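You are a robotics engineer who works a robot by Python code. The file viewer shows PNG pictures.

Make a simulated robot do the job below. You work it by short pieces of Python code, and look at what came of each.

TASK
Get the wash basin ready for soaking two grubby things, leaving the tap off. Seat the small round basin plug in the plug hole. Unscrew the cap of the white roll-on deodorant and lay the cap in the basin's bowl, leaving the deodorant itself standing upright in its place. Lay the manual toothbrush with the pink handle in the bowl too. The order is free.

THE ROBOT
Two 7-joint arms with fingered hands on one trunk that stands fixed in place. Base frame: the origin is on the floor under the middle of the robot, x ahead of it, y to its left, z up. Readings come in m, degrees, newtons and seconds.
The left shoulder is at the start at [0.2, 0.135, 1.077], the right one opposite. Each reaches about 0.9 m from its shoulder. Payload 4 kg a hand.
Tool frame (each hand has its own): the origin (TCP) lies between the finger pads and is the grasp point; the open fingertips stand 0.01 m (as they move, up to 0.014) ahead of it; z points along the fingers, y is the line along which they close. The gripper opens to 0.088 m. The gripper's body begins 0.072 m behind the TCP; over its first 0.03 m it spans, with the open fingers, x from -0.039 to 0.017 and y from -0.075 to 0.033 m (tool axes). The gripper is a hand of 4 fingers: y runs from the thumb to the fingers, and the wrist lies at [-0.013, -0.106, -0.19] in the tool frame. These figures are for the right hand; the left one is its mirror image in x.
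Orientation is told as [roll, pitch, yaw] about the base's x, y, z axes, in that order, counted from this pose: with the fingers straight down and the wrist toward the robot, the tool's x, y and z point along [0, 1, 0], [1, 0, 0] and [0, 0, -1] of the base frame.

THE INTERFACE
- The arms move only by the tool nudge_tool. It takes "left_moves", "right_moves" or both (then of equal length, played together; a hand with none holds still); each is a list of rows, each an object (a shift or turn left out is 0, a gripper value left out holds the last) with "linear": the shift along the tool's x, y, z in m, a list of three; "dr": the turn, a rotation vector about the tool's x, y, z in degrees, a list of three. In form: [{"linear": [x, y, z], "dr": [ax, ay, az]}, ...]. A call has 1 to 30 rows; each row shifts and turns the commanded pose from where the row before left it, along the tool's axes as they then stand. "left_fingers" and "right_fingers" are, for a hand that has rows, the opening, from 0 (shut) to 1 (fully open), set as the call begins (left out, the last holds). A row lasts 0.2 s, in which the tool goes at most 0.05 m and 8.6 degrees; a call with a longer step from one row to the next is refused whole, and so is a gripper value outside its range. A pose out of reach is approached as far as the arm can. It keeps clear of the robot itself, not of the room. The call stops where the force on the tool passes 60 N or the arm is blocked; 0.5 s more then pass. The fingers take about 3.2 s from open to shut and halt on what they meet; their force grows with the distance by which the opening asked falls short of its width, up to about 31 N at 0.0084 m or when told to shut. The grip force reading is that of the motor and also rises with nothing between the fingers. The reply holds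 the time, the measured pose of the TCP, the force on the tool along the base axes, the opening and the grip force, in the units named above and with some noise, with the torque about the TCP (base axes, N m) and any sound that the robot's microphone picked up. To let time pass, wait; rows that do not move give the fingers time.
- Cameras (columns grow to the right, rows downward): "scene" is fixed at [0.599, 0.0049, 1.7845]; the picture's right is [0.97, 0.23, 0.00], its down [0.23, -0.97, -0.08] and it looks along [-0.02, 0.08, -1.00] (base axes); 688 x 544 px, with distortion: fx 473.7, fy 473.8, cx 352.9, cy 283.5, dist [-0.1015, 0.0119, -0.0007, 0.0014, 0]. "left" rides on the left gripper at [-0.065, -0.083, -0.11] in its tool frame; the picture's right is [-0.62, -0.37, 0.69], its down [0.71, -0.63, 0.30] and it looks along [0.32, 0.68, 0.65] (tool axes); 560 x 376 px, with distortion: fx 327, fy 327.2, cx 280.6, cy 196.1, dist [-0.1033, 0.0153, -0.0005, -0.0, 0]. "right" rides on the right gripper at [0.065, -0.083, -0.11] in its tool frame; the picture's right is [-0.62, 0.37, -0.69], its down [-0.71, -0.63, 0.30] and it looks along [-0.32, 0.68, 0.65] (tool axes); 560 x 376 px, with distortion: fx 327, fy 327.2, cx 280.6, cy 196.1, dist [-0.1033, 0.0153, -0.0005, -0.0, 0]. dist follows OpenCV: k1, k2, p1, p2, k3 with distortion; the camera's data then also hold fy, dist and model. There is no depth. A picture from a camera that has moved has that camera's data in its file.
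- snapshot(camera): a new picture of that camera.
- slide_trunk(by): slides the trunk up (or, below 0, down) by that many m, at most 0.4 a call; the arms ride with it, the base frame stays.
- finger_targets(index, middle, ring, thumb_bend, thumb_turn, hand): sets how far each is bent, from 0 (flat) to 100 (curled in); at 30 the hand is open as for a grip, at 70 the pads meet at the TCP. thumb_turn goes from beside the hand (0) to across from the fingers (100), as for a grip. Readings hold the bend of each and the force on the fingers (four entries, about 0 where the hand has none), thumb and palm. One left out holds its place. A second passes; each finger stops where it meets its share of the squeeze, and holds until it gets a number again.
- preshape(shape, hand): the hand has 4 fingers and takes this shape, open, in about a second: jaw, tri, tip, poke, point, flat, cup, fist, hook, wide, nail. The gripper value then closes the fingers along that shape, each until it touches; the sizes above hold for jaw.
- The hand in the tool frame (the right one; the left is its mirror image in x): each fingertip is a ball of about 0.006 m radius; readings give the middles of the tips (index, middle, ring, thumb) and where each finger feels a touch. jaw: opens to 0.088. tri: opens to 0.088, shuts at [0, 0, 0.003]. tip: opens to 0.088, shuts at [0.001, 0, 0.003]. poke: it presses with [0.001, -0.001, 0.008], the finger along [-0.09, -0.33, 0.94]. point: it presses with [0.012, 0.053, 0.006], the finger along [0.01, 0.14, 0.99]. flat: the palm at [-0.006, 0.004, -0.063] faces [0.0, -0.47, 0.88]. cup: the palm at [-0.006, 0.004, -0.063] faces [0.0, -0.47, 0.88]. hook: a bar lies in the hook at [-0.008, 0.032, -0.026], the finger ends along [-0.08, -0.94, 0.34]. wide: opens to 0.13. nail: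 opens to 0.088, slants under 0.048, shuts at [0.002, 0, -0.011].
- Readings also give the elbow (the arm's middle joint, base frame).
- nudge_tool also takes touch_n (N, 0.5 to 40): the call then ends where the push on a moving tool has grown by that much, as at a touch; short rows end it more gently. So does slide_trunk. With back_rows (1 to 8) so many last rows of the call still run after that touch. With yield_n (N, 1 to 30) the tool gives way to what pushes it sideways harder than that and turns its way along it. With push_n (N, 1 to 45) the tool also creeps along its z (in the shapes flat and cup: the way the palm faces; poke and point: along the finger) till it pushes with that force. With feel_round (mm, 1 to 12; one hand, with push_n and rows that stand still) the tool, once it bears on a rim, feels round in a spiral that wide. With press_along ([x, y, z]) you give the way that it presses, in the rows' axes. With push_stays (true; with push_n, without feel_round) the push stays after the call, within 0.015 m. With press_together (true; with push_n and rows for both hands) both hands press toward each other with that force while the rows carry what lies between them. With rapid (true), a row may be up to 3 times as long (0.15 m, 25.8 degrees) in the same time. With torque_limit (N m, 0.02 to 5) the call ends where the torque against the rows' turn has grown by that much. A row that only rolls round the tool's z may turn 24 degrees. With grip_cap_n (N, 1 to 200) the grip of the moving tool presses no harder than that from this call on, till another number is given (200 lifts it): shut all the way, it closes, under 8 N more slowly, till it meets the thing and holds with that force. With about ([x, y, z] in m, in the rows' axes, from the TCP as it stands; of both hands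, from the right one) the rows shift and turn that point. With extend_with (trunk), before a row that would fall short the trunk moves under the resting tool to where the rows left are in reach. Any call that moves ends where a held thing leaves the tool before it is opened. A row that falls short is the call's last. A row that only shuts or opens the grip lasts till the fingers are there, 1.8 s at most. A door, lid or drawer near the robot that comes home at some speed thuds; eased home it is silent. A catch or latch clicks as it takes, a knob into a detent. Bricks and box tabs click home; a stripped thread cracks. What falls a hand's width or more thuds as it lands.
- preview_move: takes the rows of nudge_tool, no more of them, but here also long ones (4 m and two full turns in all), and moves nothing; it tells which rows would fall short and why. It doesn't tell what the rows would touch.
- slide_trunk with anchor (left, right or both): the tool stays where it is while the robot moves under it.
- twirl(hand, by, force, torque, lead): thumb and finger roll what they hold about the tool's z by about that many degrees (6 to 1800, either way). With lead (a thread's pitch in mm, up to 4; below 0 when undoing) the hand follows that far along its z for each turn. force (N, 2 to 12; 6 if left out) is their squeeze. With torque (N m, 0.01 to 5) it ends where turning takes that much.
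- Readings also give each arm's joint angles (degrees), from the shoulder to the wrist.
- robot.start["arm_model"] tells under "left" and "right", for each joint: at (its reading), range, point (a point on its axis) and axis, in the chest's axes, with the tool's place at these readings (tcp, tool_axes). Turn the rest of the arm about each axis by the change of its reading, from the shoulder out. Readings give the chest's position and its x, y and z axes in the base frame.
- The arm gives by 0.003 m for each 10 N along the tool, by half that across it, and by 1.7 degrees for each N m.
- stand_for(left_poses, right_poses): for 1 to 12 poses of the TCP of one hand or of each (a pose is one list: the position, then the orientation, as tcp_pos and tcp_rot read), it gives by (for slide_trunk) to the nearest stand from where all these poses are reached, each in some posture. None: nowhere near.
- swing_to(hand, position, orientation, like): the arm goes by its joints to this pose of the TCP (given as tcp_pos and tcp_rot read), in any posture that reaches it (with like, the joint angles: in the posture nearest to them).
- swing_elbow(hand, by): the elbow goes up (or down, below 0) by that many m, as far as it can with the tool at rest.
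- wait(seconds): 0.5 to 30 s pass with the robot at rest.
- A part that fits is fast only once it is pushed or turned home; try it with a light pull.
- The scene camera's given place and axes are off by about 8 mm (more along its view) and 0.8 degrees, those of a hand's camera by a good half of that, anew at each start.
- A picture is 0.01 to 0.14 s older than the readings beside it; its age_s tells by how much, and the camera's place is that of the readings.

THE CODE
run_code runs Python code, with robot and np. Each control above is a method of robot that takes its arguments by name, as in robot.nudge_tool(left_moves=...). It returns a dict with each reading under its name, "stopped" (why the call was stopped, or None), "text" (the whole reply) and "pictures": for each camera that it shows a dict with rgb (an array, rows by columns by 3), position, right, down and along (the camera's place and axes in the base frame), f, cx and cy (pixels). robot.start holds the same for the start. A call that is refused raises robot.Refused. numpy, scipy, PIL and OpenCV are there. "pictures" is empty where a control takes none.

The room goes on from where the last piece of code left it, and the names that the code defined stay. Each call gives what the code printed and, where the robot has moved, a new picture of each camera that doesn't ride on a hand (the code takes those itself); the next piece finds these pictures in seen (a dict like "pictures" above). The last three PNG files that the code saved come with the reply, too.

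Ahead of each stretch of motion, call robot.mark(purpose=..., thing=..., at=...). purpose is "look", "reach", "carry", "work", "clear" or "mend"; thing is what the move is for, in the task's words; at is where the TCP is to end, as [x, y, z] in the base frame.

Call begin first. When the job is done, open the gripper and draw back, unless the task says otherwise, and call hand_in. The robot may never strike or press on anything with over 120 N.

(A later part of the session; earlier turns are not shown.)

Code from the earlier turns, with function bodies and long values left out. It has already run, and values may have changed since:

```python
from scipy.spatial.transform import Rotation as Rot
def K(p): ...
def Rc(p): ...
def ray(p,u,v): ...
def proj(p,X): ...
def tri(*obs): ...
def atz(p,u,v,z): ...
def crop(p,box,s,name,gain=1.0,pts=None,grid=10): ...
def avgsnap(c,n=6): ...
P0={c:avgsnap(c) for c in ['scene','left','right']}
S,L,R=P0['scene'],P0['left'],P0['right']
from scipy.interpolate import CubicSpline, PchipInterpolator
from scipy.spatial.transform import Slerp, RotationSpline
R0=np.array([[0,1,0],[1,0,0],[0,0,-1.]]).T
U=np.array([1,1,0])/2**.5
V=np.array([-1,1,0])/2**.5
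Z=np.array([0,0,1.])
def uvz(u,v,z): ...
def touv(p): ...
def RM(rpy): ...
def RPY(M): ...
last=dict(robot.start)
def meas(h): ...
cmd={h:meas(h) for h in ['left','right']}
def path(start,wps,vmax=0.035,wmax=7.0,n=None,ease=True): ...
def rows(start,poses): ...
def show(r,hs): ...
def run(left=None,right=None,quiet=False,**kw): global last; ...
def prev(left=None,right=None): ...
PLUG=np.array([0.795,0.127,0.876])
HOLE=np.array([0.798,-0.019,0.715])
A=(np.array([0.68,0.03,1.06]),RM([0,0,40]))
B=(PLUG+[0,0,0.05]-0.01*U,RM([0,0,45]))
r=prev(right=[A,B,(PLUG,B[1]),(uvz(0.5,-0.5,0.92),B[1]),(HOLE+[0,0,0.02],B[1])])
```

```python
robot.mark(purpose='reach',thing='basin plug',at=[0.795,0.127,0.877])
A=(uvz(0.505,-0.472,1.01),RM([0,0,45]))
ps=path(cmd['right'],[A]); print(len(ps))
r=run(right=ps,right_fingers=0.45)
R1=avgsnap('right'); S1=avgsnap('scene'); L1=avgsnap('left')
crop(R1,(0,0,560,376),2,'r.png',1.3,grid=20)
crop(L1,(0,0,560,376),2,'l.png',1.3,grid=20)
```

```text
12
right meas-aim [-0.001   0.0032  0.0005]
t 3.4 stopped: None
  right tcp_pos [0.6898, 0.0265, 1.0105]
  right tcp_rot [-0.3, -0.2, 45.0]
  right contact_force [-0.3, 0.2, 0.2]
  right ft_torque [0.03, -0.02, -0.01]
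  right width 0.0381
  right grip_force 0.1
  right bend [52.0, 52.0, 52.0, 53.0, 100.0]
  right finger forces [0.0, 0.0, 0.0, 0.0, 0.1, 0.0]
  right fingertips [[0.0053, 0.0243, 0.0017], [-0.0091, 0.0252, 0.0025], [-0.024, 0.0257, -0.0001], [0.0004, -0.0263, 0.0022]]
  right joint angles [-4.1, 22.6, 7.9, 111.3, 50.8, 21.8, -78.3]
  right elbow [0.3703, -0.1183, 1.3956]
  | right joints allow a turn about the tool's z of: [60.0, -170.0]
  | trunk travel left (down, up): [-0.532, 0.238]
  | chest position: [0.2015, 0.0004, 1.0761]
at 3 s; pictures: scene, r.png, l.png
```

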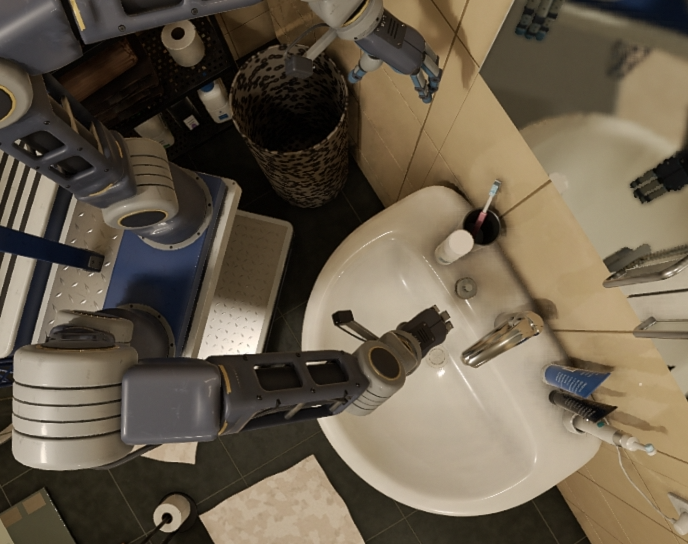

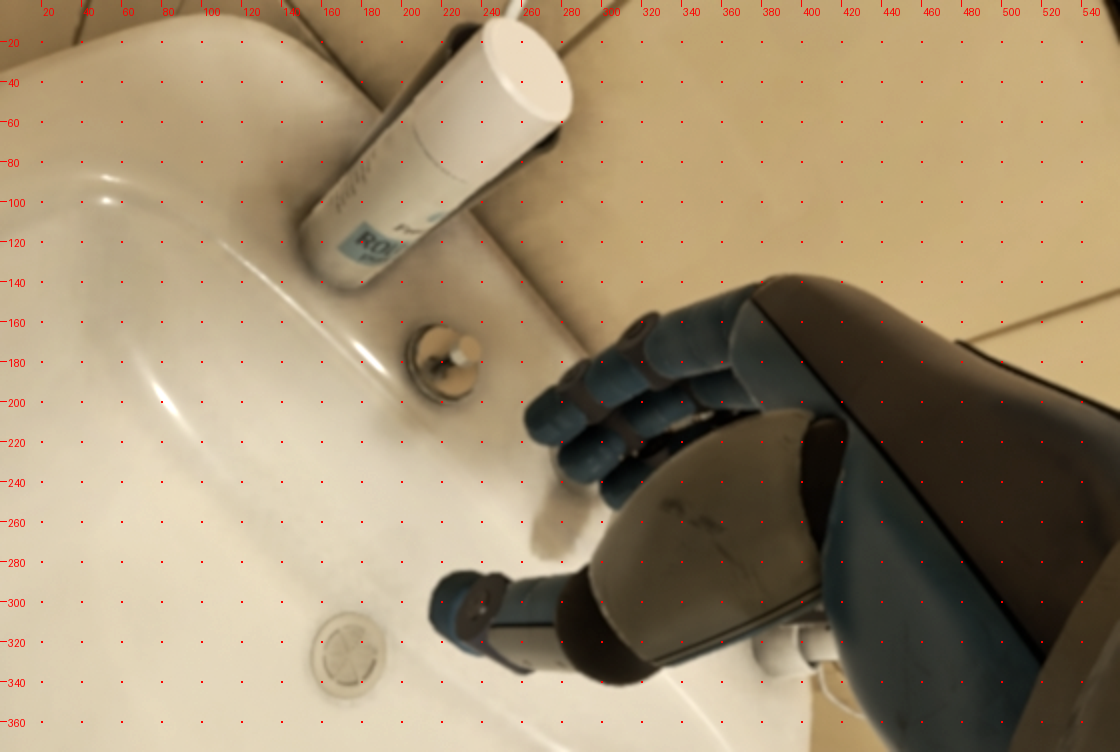

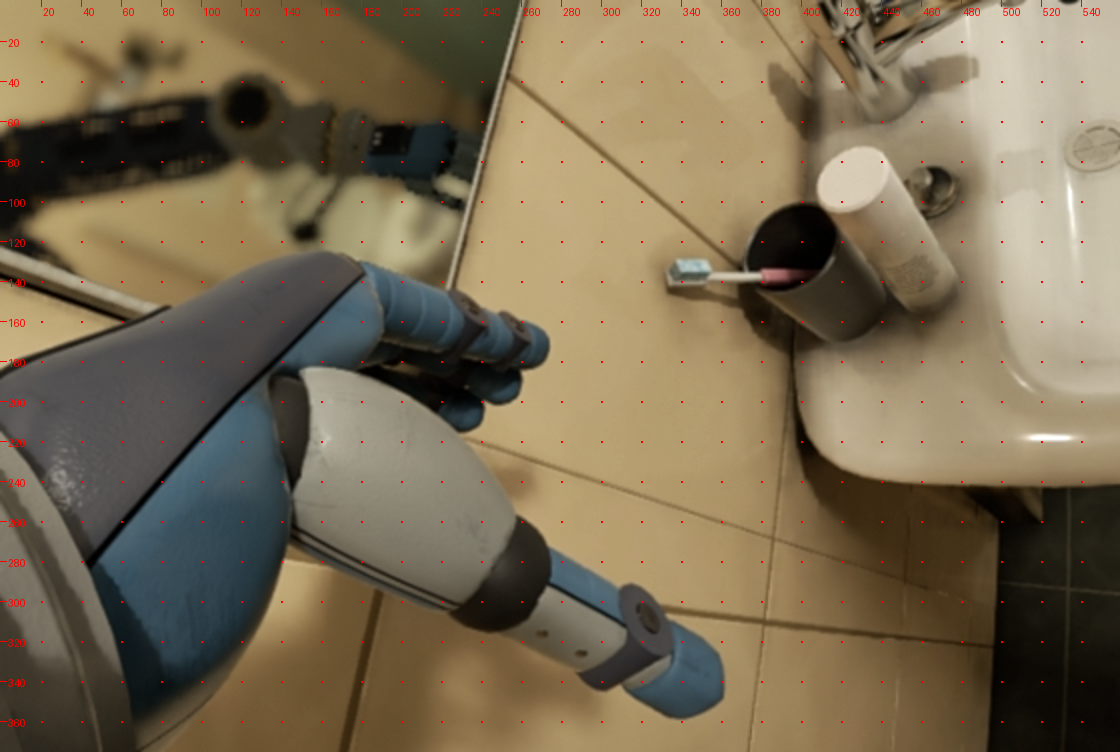

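```python
for i in range(4):
    r=robot.snapshot(camera='right'); print(r.keys() if i==0 else '', r.get('right_tcp_pos'), r['pictures']['right']['position'], r['pictures']['right']['along'])
print(r['text'])
p,M=meas('right'); print(M.T@(R1['position']-p), M.T@Rc(R1))
tips=[p+M@np.array(t) for t in last['right_fingertips']]
crop(R1,(140,0,300,210),5,'r.png',1.3)
crop(R1,(190,150,250,210),14,'s.png',1.3,grid=5)
crop(R1,(140,190,330,360),6,'l.png',1.3,pts=tips)
```

```text
dict_keys(['stopped', 'text', 'taken', 'pictures']) None [0.5836 0.0153 1.12  ] [ 0.7179  0.2501 -0.6496]
 None [0.5836 0.0153 1.12  ] [ 0.7179  0.2501 -0.6496]
 None [0.5836 0.0153 1.12  ] [ 0.7179  0.2501 -0.6496]
 None [0.5836 0.0153 1.12  ] [ 0.7179  0.2501 -0.6496]
taken
[ 0.0666 -0.0826 -0.1101] [[-0.6207 -0.7125 -0.3274]
 [ 0.3665 -0.6326  0.6822]
 [-0.6933  0.3035  0.6537]]
at 3 s; pictures: r.png, s.png, l.png
```

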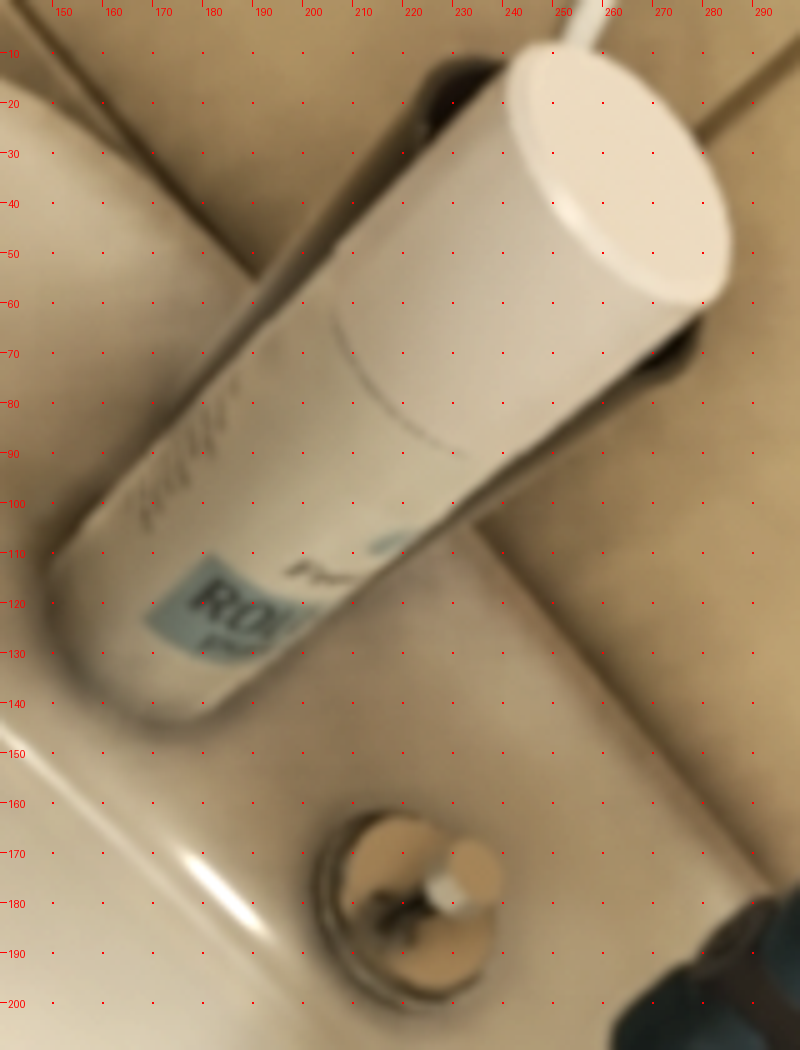

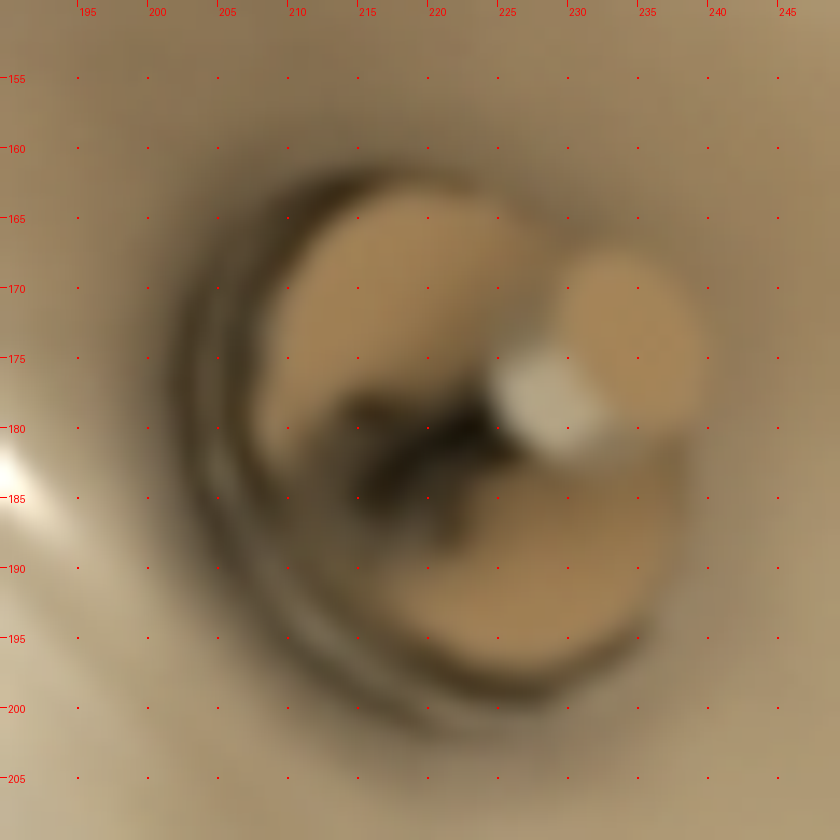

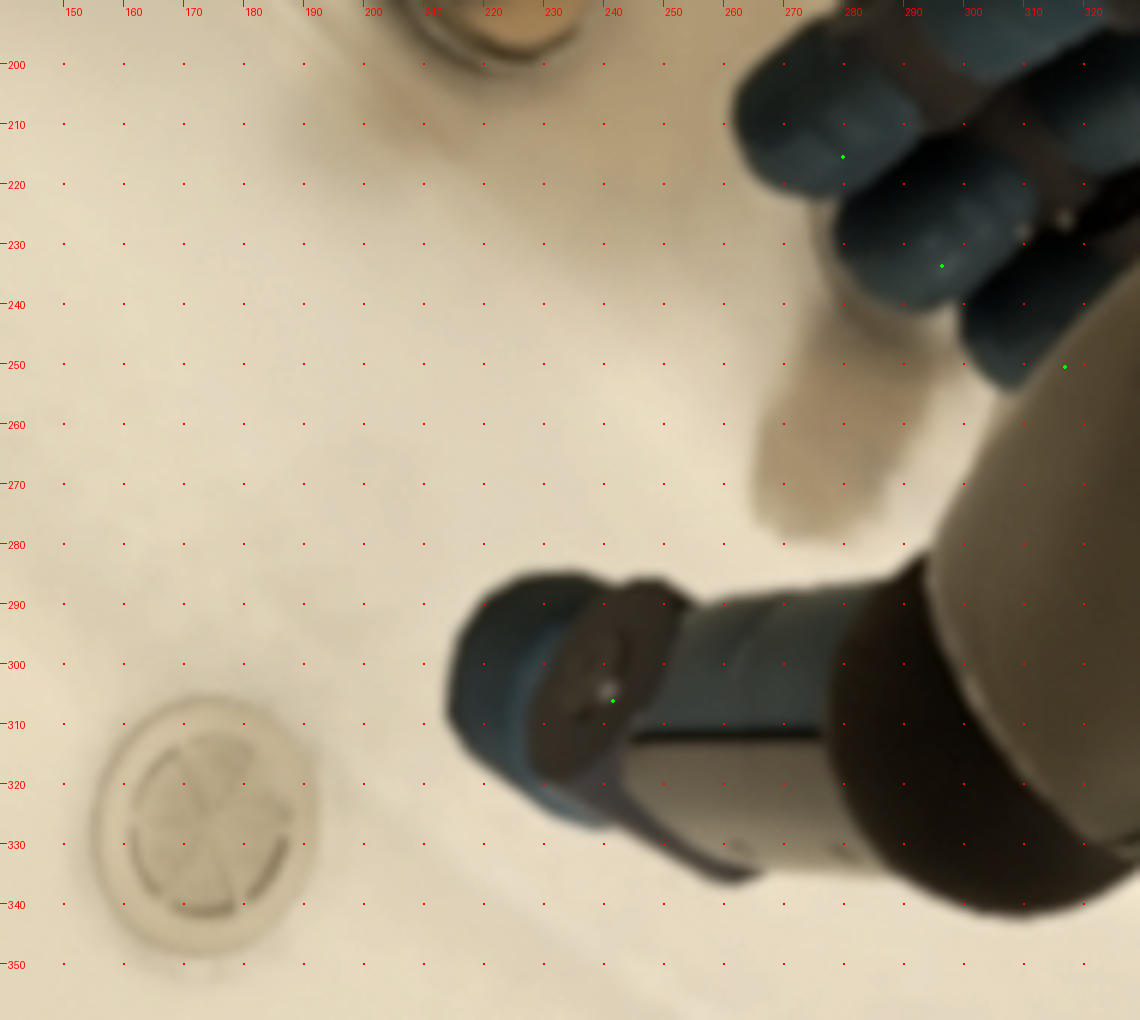

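```python
CAMP={'left':np.array([-0.0655,-0.083,-0.11]),'right':np.array([0.0655,-0.083,-0.11])}
def ortho(A): u,s,vt=np.linalg.svd(A); return u@vt
CAMR={'right':ortho((R0.T@Rc(R)+np.diag([-1,1,1])@R0.T@Rc(L)@np.diag([-1,1,1]))/2)}
CAMR['left']=np.diag([-1,1,1])@CAMR['right']@np.diag([-1,1,1])
print(CAMR)
def setpose(p,o,M):
    q=dict(p); q['position']=np.array(o); q['right'],q['down'],q['along']=M.T; return q
def ballpts(p,c,r=0.006,n=24):
    d=np.array(c)-p['position']; d/=np.linalg.norm(d); a=np.cross(d,[0.3,0.5,0.1]); a/=np.linalg.norm(a); b=np.cross(d,a)
    return [c+r*(a*np.cos(t)+b*np.sin(t)) for t in np.linspace(0,2*np.pi,n,endpoint=False)]+[np.array(c)]
tipsR=np.array([[0.005,0.049,0.002],[-0.009,0.05,0.003],[-0.023,0.05,0],[0,-0.05,0.001]]); tipsL=tipsR*[-1,1,1]
q=setpose(R,CAMP['right'],CAMR['right']); print(proj(q,tipsR))
crop(q,(170,150,350,376),5,'r.png',1.8,pts=sum([ballpts(q,t) for t in tipsR],[]))
q=setpose(L,CAMP['left'],CAMR['left']); print(proj(q,tipsL))
crop(q,(200,150,380,376),5,'l.png',1.6,pts=sum([ballpts(q,t) for t in tipsL],[]))
crop(S1,(390,280,480,370),10,'s.png',1.5,pts=sum([ballpts(S1,t,n=12) for t in tips],[]))
```

```text
{'right': array([[-0.6206, -0.7141, -0.3241],
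       [ 0.3685, -0.6304,  0.6833],
       [-0.6922,  0.3046,  0.6543]]), 'left': array([[-0.6206,  0.7141,  0.3241],
       [-0.3685, -0.6304,  0.6833],
       [ 0.6922,  0.3046,  0.6543]])}
[[296.0643 185.5736]
 [310.0364 202.6375]
 [327.9171 218.0103]
 [215.182  358.9232]]
[[265.1357 185.5736]
 [251.1636 202.6375]
 [233.2829 218.0103]
 [346.018  358.9232]]
at 3 s; pictures: r.png, l.png, s.png
```

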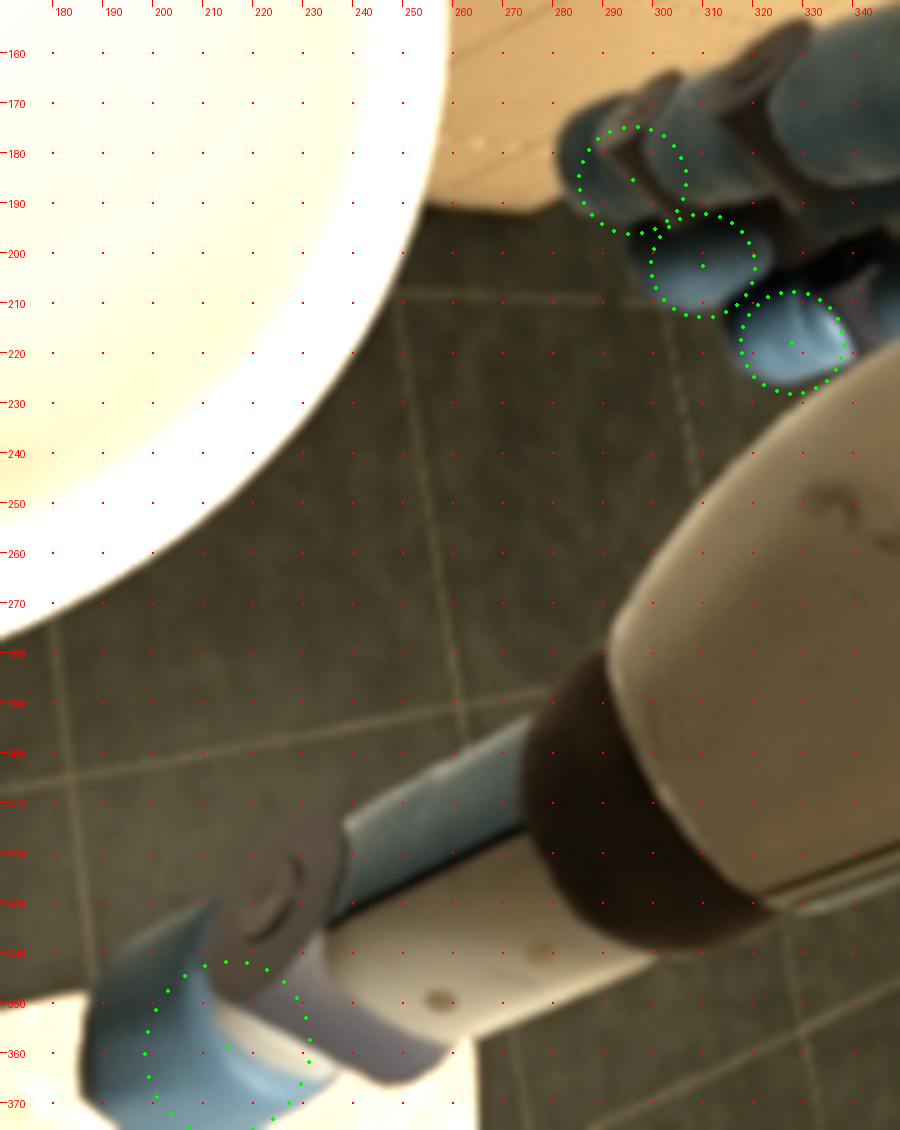

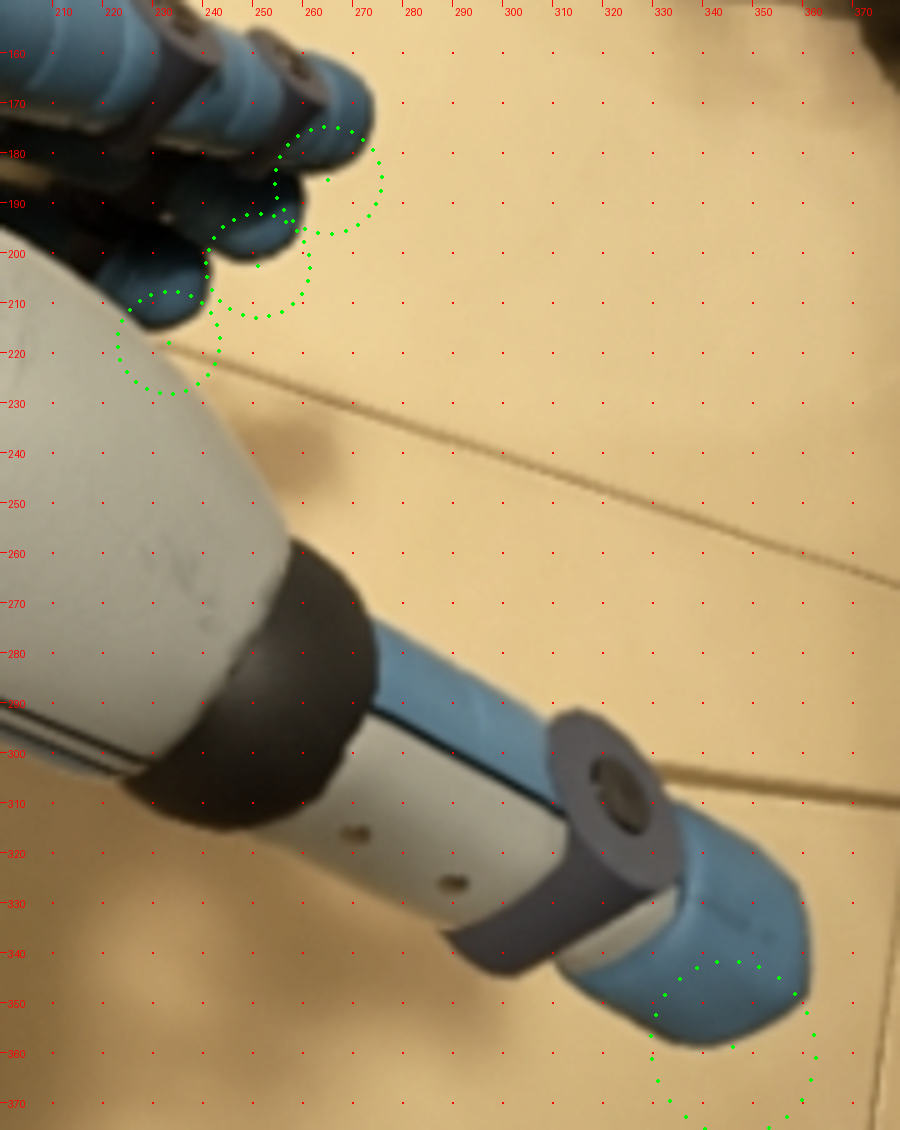

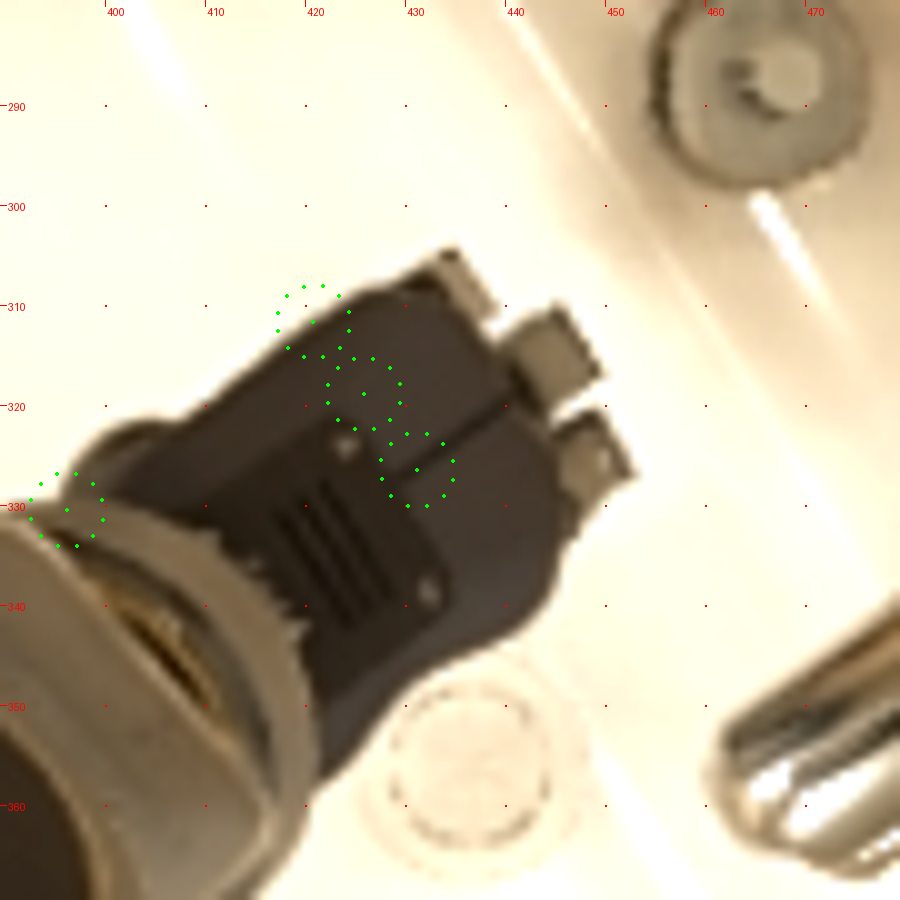

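```python
from scipy.optimize import least_squares
views={'S':('scene',S),'L0':('left',L),'R0':('right',R),'R1':('right',R1)}
obs={'knob':{'S':(468.5,287),'L0':(459,87.5),'R0':(32.3,9.3),'R1':(234.7,173.8)},
'disc':{'S':(466,287.3),'L0':(463.5,94),'R0':(29.5,19.3),'R1':(222.8,179.8)},
'hole':{'S':(436.4,356),'L0':(548.3,73),'R0':(78.3,138.3),'R1':(173.8,327)},
'cap':{'S':(460.8,241.2),'L0':(425.3,88.5),'R1':(264.3,33.3)},
'pink':{'S':(483.3,212.3),'L0':(380.5,137.5)},
'head':{'S':(497.5,180.3),'L0':(333.3,138)},
'cup':{'S':(481,226.5),'L0':(395.5,122.7)},
'mirr':{'S':(548.5,180),'L0':(256,37)}}
tipobs=[('right',tipsR[0],(292.3,181.3),1.5),('right',tipsR[1],(307,200),1.5),('right',tipsR[2],(325.5,215.5),1.5),('right',tipsR[3],(207,359),4),
('right',[0.005,0.0248,0.002],(274.5,209.5),1.5),('right',[-0.009,0.0252,0.0027],(290.5,229),1.5),('right',[0,-0.026,0.002],(233,304),4),
('left',tipsL[0],(262.5,172),1.5),('left',tipsL[1],(249,190.5),1.5),('left',tipsL[2],(230.5,204.5),1.5),('left',tipsL[3],(341,337.5),4)]
def corr(p,e):
    M=ortho(Rc(p)); return setpose(p,p['position']+M@e[:3],M@Rot.from_rotvec(e[3:]).as_matrix())
def BA(verbose=True):
    global E,VC,X
    cams=['scene','left','right']; vs=[v for v in views if views[v][0]!='scene']; ns=list(obs)
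    x0=np.r_[np.zeros(18+6*len(vs)),np.concatenate([tri(*[(views[v][1],*obs[n][v][:2]) for v in obs[n]])[0] for n in ns])]
    def unpack(x):
        E={c:x[6*i:6*i+6] for i,c in enumerate(cams)}
        VC={v:corr(views[v][1],E[views[v][0]]+(x[18+6*vs.index(v):24+6*vs.index(v)] if v in vs else 0)) for v in views}
        X={n:x[18+6*len(vs)+3*i:21+6*len(vs)+3*i] for i,n in enumerate(ns)}
        return E,VC,X
    def f(x):
        E,VC,X=unpack(x); res=[]
        res+=list(E['scene']/np.r_[.005,.005,.009,[np.radians(.5)]*3])
        for c in cams[1:]: res+=list(E[c]/np.r_[.003,.003,.005,[np.radians(.3)]*3])
        for i in range(len(vs)): res+=list(x[18+6*i:24+6*i]/np.r_[[.0009]*3,[np.radians(.18)]*3])
        for n in ns:
            for v,o in obs[n].items(): res+=list((proj(VC[v],X[n])[0]-o[:2])/(o[2] if len(o)>2 else (0.4 if views[v][0]=='scene' else 0.7)))
        for c,t,o,s in tipobs:
            q=corr(setpose(P0[c],CAMP[c],CAMR[c]),E[c]); res+=list((proj(q,t)[0]-o)/s)
        return np.array(res)
    s=least_squares(f,x0,x_scale=0.001); E,VC,X=unpack(s.x)
    sd=np.sqrt(np.diag(np.linalg.inv(s.jac.T@s.jac)))[18+6*len(vs):].reshape(-1,3)
    if verbose:
        print('cost',s.cost)
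        for c in cams: print(c,E[c][:3],np.degrees(E[c][3:]))
        for i,n in enumerate(ns): print(n,X[n],'uv',touv(X[n]),'sd',sd[i],{v:(proj(VC[v],X[n])[0]-o[:2]).round(1).tolist() for v,o in obs[n].items()})
BA()
def circ(c,r,n=36): return [np.array(c)+r*np.array([np.cos(t),np.sin(t),0]) for t in np.linspace(0,2*np.pi,n,endpoint=False)]
c=X['cap']
pts=circ(c,0.0205)+circ([c[0],c[1],0.945],0.0215)+circ([c[0],c[1],0.853],0.0215)+circ(X['disc'],0.019)+circ(X['knob'],0.0065,12)+circ(X['hole'],0.026)+circ(X['hole'],0.019)
crop(VC['R1'],(140,0,300,360),4,'r.png',1.3,pts=pts)
```

```text
cost 11.253360956479577
scene [-0.0037 -0.0027 -0.0062] [ 0.1085 -0.0996 -0.6122]
left [ 0.0013  0.007  -0.0006] [-0.1057  0.0834 -0.0017]
right [0.003  0.002  0.0036] [-0.0434 -0.1858 -0.1415]
knob [0.7962 0.1289 0.8724] uv [ 0.6542 -0.4719  0.8724] sd [0.0028 0.0017 0.0032] {'S': [0.0, -0.0], 'L0': [-0.2, -0.4], 'R0': [-0.0, 0.1], 'R1': [-0.3, -0.1]}
disc [0.7956 0.129  0.8525] uv [ 0.6538 -0.4714  0.8525] sd [0.0029 0.0017 0.0034] {'S': [-0.1, 0.3], 'L0': [-0.3, 0.3], 'R0': [-0.1, -0.4], 'R1': [0.0, 0.1]}
hole [ 0.7977 -0.0202  0.7033] uv [ 0.5498 -0.5784  0.7033] sd [0.0035 0.0019 0.0056] {'S': [0.2, -0.2], 'L0': [0.4, -0.2], 'R0': [-0.1, 0.4], 'R1': [0.1, -0.1]}
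cap [0.7385 0.1852 0.9964] uv [ 0.6531 -0.3912  0.9964] sd [0.0021 0.0015 0.002 ] {'S': [-0.2, 0.1], 'L0': [-0.2, 0.2], 'R1': [0.2, 0.1]}
pink [0.7754 0.258  0.9515] uv [ 0.7307 -0.3659  0.9515] sd [0.0028 0.0019 0.0035] {'S': [0.1, -0.2], 'L0': [0.5, -0.1]}
head [0.7718 0.2962 1.0223] uv [ 0.7552 -0.3363  1.0223] sd [0.0027 0.0019 0.0029] {'S': [-0.0, 0.0], 'L0': [-0.1, 0.0]}
cup [0.7773 0.2315 0.9482] uv [ 0.7133 -0.3859  0.9482] sd [0.0027 0.0018 0.0033] {'S': [-0.1, 0.1], 'L0': [-0.4, 0.1]}
mirr [0.8092 0.2626 1.1624] uv [ 0.7579 -0.3865  1.1624] sd [0.0026 0.0017 0.0019] {'S': [0.1, -0.2], 'L0': [0.4, -0.2]}
at 3 s; pictures: r.png
```

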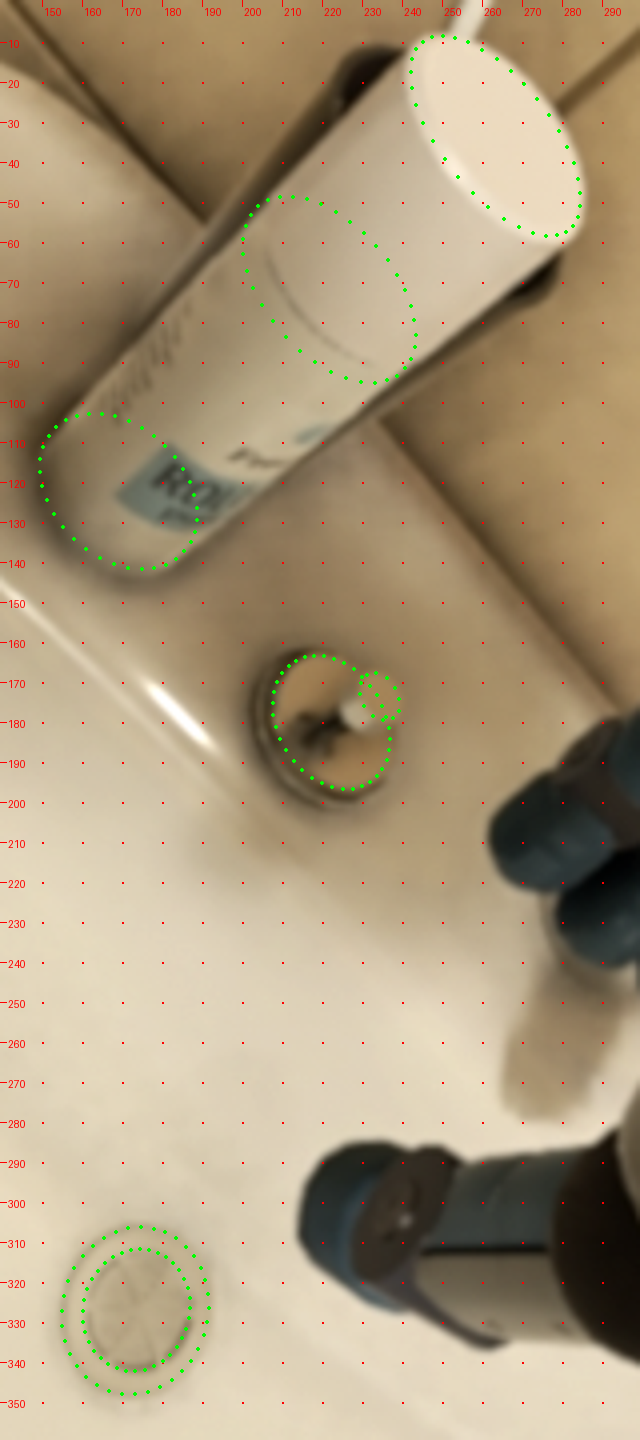

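```python
cmd['right']=(np.array([0.6893,0.0264,1.0103]),RM([0,-0.2,45]))
M45=RM([0,0,45])
ps=path(cmd['right'],[(uvz(0.62,-0.470,0.935),M45),(uvz(0.653,-0.470,0.895),M45)],vmax=0.03); print(len(ps))
r=run(right=ps)
R2=avgsnap('right')
views['R2']=('right',R2)
q=corr(R2,E['right'])
crop(q,(0,0,560,376),2,'r.png',1.3,grid=20)
crop(q,(140,200,300,340),7,'l.png',1.3,pts=circ(X['disc'],0.019)+circ(X['knob'],0.0065,12)+[X['knob'],X['disc']])
print(proj(q,[X['knob'],X['disc']]))
```

```text
9
right meas-aim [ 0.     -0.0006  0.0018]
t 5.6 stopped: None
  right tcp_pos [0.7941, 0.1288, 0.8968]
  right tcp_rot [-0.2, 0.2, 44.9]
  right contact_force [-0.5, -0.5, -0.9]
  right ft_torque [0.03, 0.01, 0.02]
  right width 0.0381
  right grip_force 0.0
  right bend [52.0, 52.0, 52.0, 53.0, 100.0]
  right finger forces [0.0, 0.0, 0.0, 0.0, 0.1, 0.1]
  right fingertips [[0.0053, 0.0243, 0.0017], [-0.0091, 0.0252, 0.0025], [-0.024, 0.0257, -0.0001], [0.0004, -0.0263, 0.0022]]
  right joint angles [-16.3, 49.9, 3.9, 83.8, 45.7, 17.9, -67.6]
  right elbow [0.4873, -0.0476, 1.2831]
  | right joints allow a turn about the tool's z of: [130.0, -70.0]
  | trunk travel left (down, up): [-0.532, 0.238]
  | chest position: [0.2017, 0.0005, 1.076]
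[[232.4696 259.5534]
 [210.086  265.4107]]
at 6 s; pictures: scene, r.png, l.png
```

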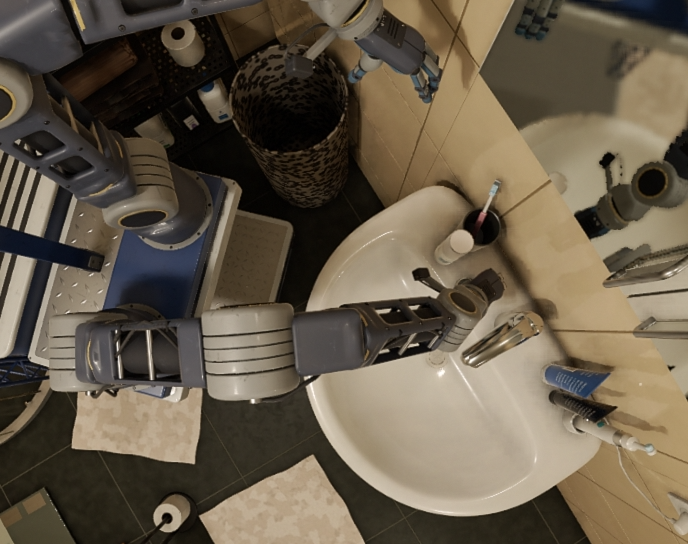

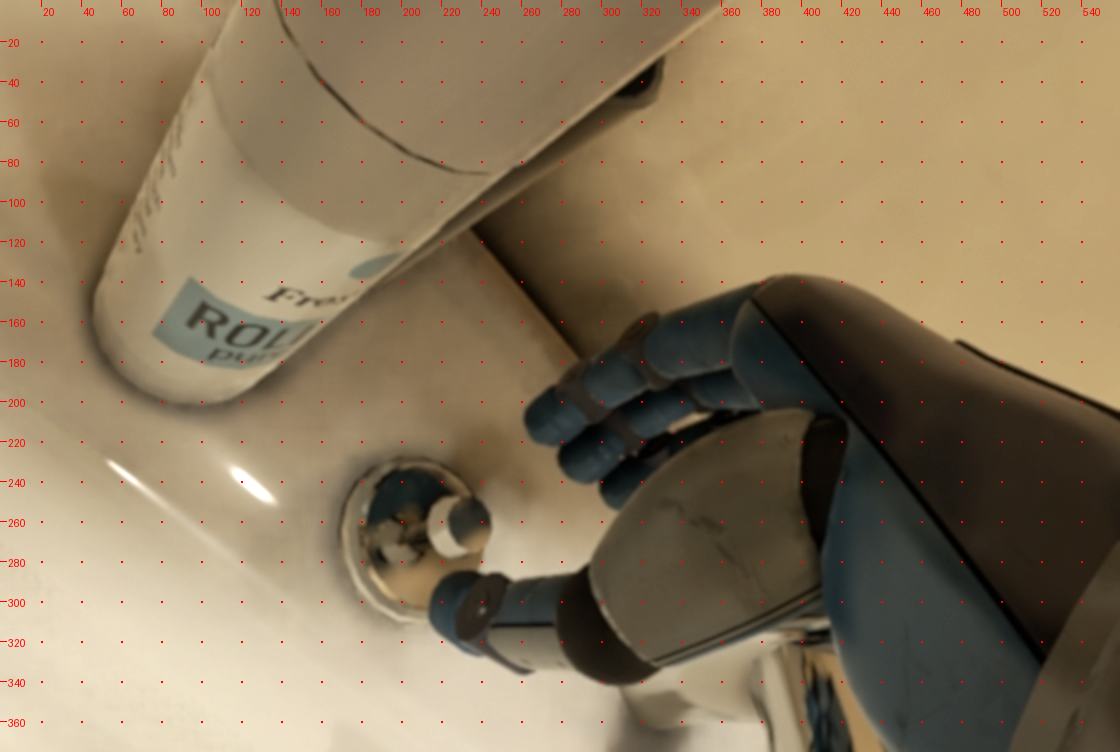

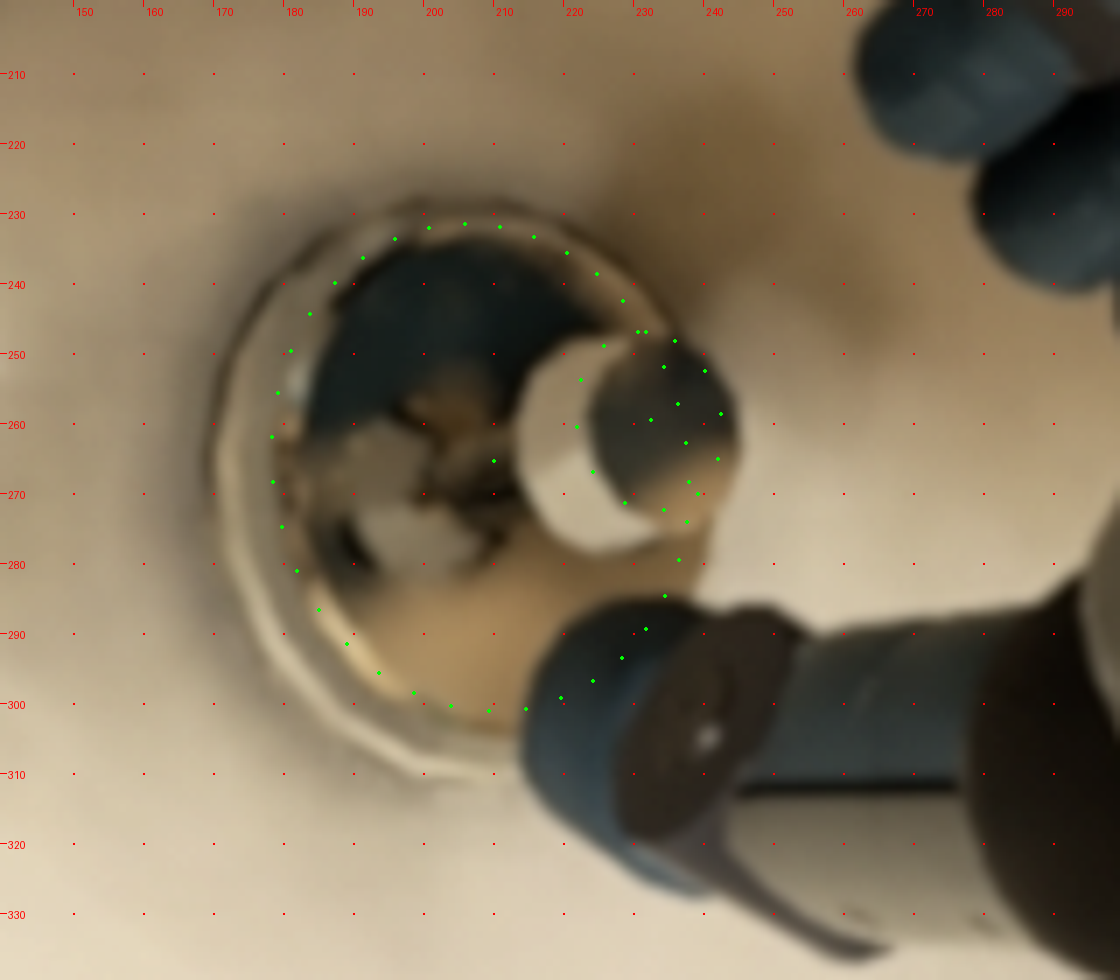

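```python
obs['knob']['R2']=(234.6,261.8); obs['disc']['R2']=(212.3,268.3,1.2)
obs['lab']={'R1':(182,110),'R2':(95,137.5)}
obs['lab2']={'R1':(167.7,123.3),'R2':(75,164.5)}
BA()
q=VC['R2']
# tool pose implied by that view
def toolpose(q,h):
    c=corr(setpose(q,CAMP[h],CAMR[h]),E[h]); M=Rc(q)@Rc(c).T; return q['position']-M@c['position'],M
p,M=toolpose(q,'right'); print(p,RPY(M),cmd['right'][0]); print('knob in tool',M.T@(X['knob']-p))
k=X['knob']; c=X['cap']
pts=circ(k,0.007,16)+circ(k-[0,0,0.008],0.007,16)+circ(k-[0,0,0.02],0.02)+circ(k-[0,0,0.027],0.021)
crop(q,(140,200,300,340),7,'l.png',1.3,pts=pts)
crop(q,(20,0,380,240),3,'r.png',1.3,pts=circ([c[0],c[1],0.950],0.0215)+circ([c[0],c[1],0.85],0.0215))
```

```text
cost 13.011028173889436
scene [-0.0037 -0.0022 -0.0055] [ 0.1199 -0.154  -0.5912]
left [ 0.0013  0.0072 -0.001 ] [-0.0133  0.103  -0.0292]
right [0.0029 0.002  0.0035] [-0.0256 -0.173  -0.1176]
knob [0.7946 0.1277 0.8754] uv [ 0.6522 -0.4715  0.8754] sd [0.0023 0.001  0.0026] {'S': [0.0, 0.0], 'L0': [-0.1, -0.4], 'R0': [-0.0, 0.2], 'R1': [-0.1, 0.0], 'R2': [-0.1, -0.1]}
disc [0.7939 0.1277 0.8558] uv [ 0.6517 -0.4711  0.8558] sd [0.0023 0.0011 0.0028] {'S': [-0.2, 0.4], 'L0': [-0.3, 0.2], 'R0': [-0.1, -0.4], 'R1': [0.2, 0.3], 'R2': [-0.5, -0.6]}
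hole [ 0.7957 -0.0203  0.7082] uv [ 0.5483 -0.577   0.7082] sd [0.0029 0.0014 0.0047] {'S': [0.2, -0.3], 'L0': [0.3, -0.1], 'R0': [-0.2, 0.3], 'R1': [0.2, 0.2]}
cap [0.7375 0.1841 0.9979] uv [ 0.6516 -0.3913  0.9979] sd [0.0018 0.0011 0.0018] {'S': [-0.2, 0.1], 'L0': [-0.2, 0.3], 'R1': [0.2, 0.0]}
pink [0.7741 0.2565 0.9537] uv [ 0.7287 -0.366   0.9537] sd [0.0024 0.0015 0.0032] {'S': [0.1, -0.2], 'L0': [0.5, -0.1]}
head [0.7707 0.2947 1.0239] uv [ 0.7533 -0.3366  1.0239] sd [0.0024 0.0016 0.0027] {'S': [-0.0, 0.0], 'L0': [-0.1, 0.0]}
cup [0.776  0.2301 0.9504] uv [ 0.7114 -0.386   0.9504] sd [0.0024 0.0013 0.003 ] {'S': [-0.1, 0.2], 'L0': [-0.4, 0.1]}
mirr [0.8082 0.2614 1.1633] uv [ 0.7563 -0.3867  1.1633] sd [0.0024 0.0014 0.0018] {'S': [0.1, -0.2], 'L0': [0.5, -0.2]}
lab [0.724  0.1691 0.9018] uv [ 0.6316 -0.3924  0.9018] sd [0.0019 0.0019 0.0032] {'R1': [-0.0, -0.1], 'R2': [0.0, 0.0]}
lab2 [0.724  0.1701 0.8751] uv [ 0.6322 -0.3917  0.8751] sd [0.0018 0.0017 0.0033] {'R1': [-0.2, -0.5], 'R2': [0.1, 0.2]}
[0.7948 0.1277 0.8974] [-0.1037  0.0995 45.0854] [0.7941 0.1294 0.895 ]
knob in tool [ 0.0002 -0.      0.022 ]
at 6 s; pictures: l.png, r.png
```

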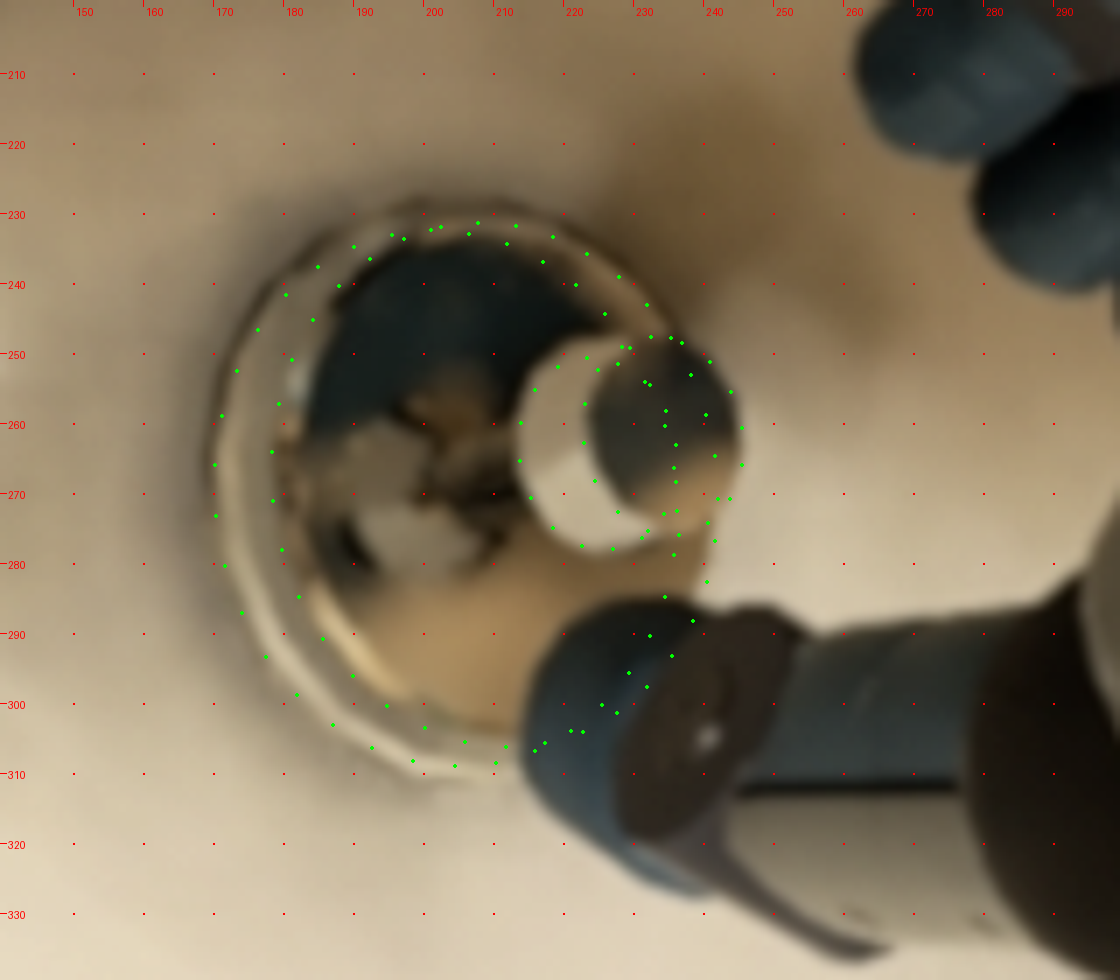

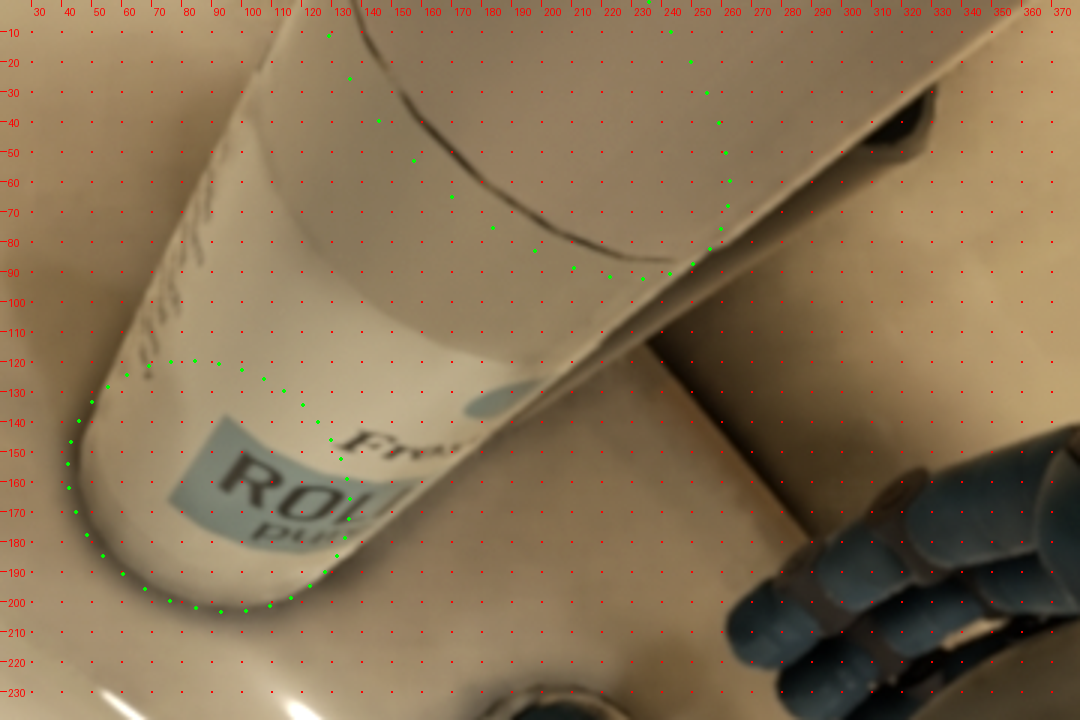

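```python
g=cmd['right'][0]+M45@np.array([0.0015,0,0.0238])
r=run(right=path(cmd['right'],[(g,M45)],n=4),right_fingers=0.3,quiet=True)
r=run(right=[cmd['right']],right_fingers=0.0,grip_cap_n=12)
R3=avgsnap('right'); q=corr(R3,E['right'])
crop(q,(160,170,340,330),6,'l.png',1.5)
```

```text
right meas-aim [-0.0004 -0.0029  0.0031]
right meas-aim [-0.0004 -0.0028  0.0026]
t 8.2 stopped: None
  right tcp_pos [0.7926, 0.1277, 0.8738]
  right tcp_rot [-0.2, 0.2, 44.9]
  right contact_force [-0.3, 0.7, 0.0]
  right ft_torque [0.02, -0.01, 0.0]
  right width 0.0065
  right grip_force 9.1
  right bend [65.0, 68.0, 71.0, 66.0, 100.0]
  right finger forces [6.3, 2.3, 0.0, 0.0, 9.1, 0.1]
  right fingertips [[0.0048, 0.0105, 0.0037], [-0.0096, 0.0088, 0.0026], [-0.0233, 0.0016, 0.0017], [-0.0012, -0.0109, 0.0024]]
  right joint angles [-14.4, 52.4, 7.0, 84.0, 46.3, 14.9, -70.1]
  right elbow [0.4957, -0.0535, 1.2666]
  | left_mean force: [0.08, -0.25, -0.01]
  | right_mean force: [-0.05, 0.02, -0.38]
  | right_touch: [[0.0041, 0.0064, 0.0015], [-0.0073, 0.0063, 0.0017], -, [-0.0014, -0.0067, 0.0018]]
  | right joints allow a turn about the tool's z of: [130.0, -70.0]
  | trunk travel left (down, up): [-0.532, 0.238]
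  | chest position: [0.2017, 0.0005, 1.076]
at 8 s; pictures: scene, l.png
```

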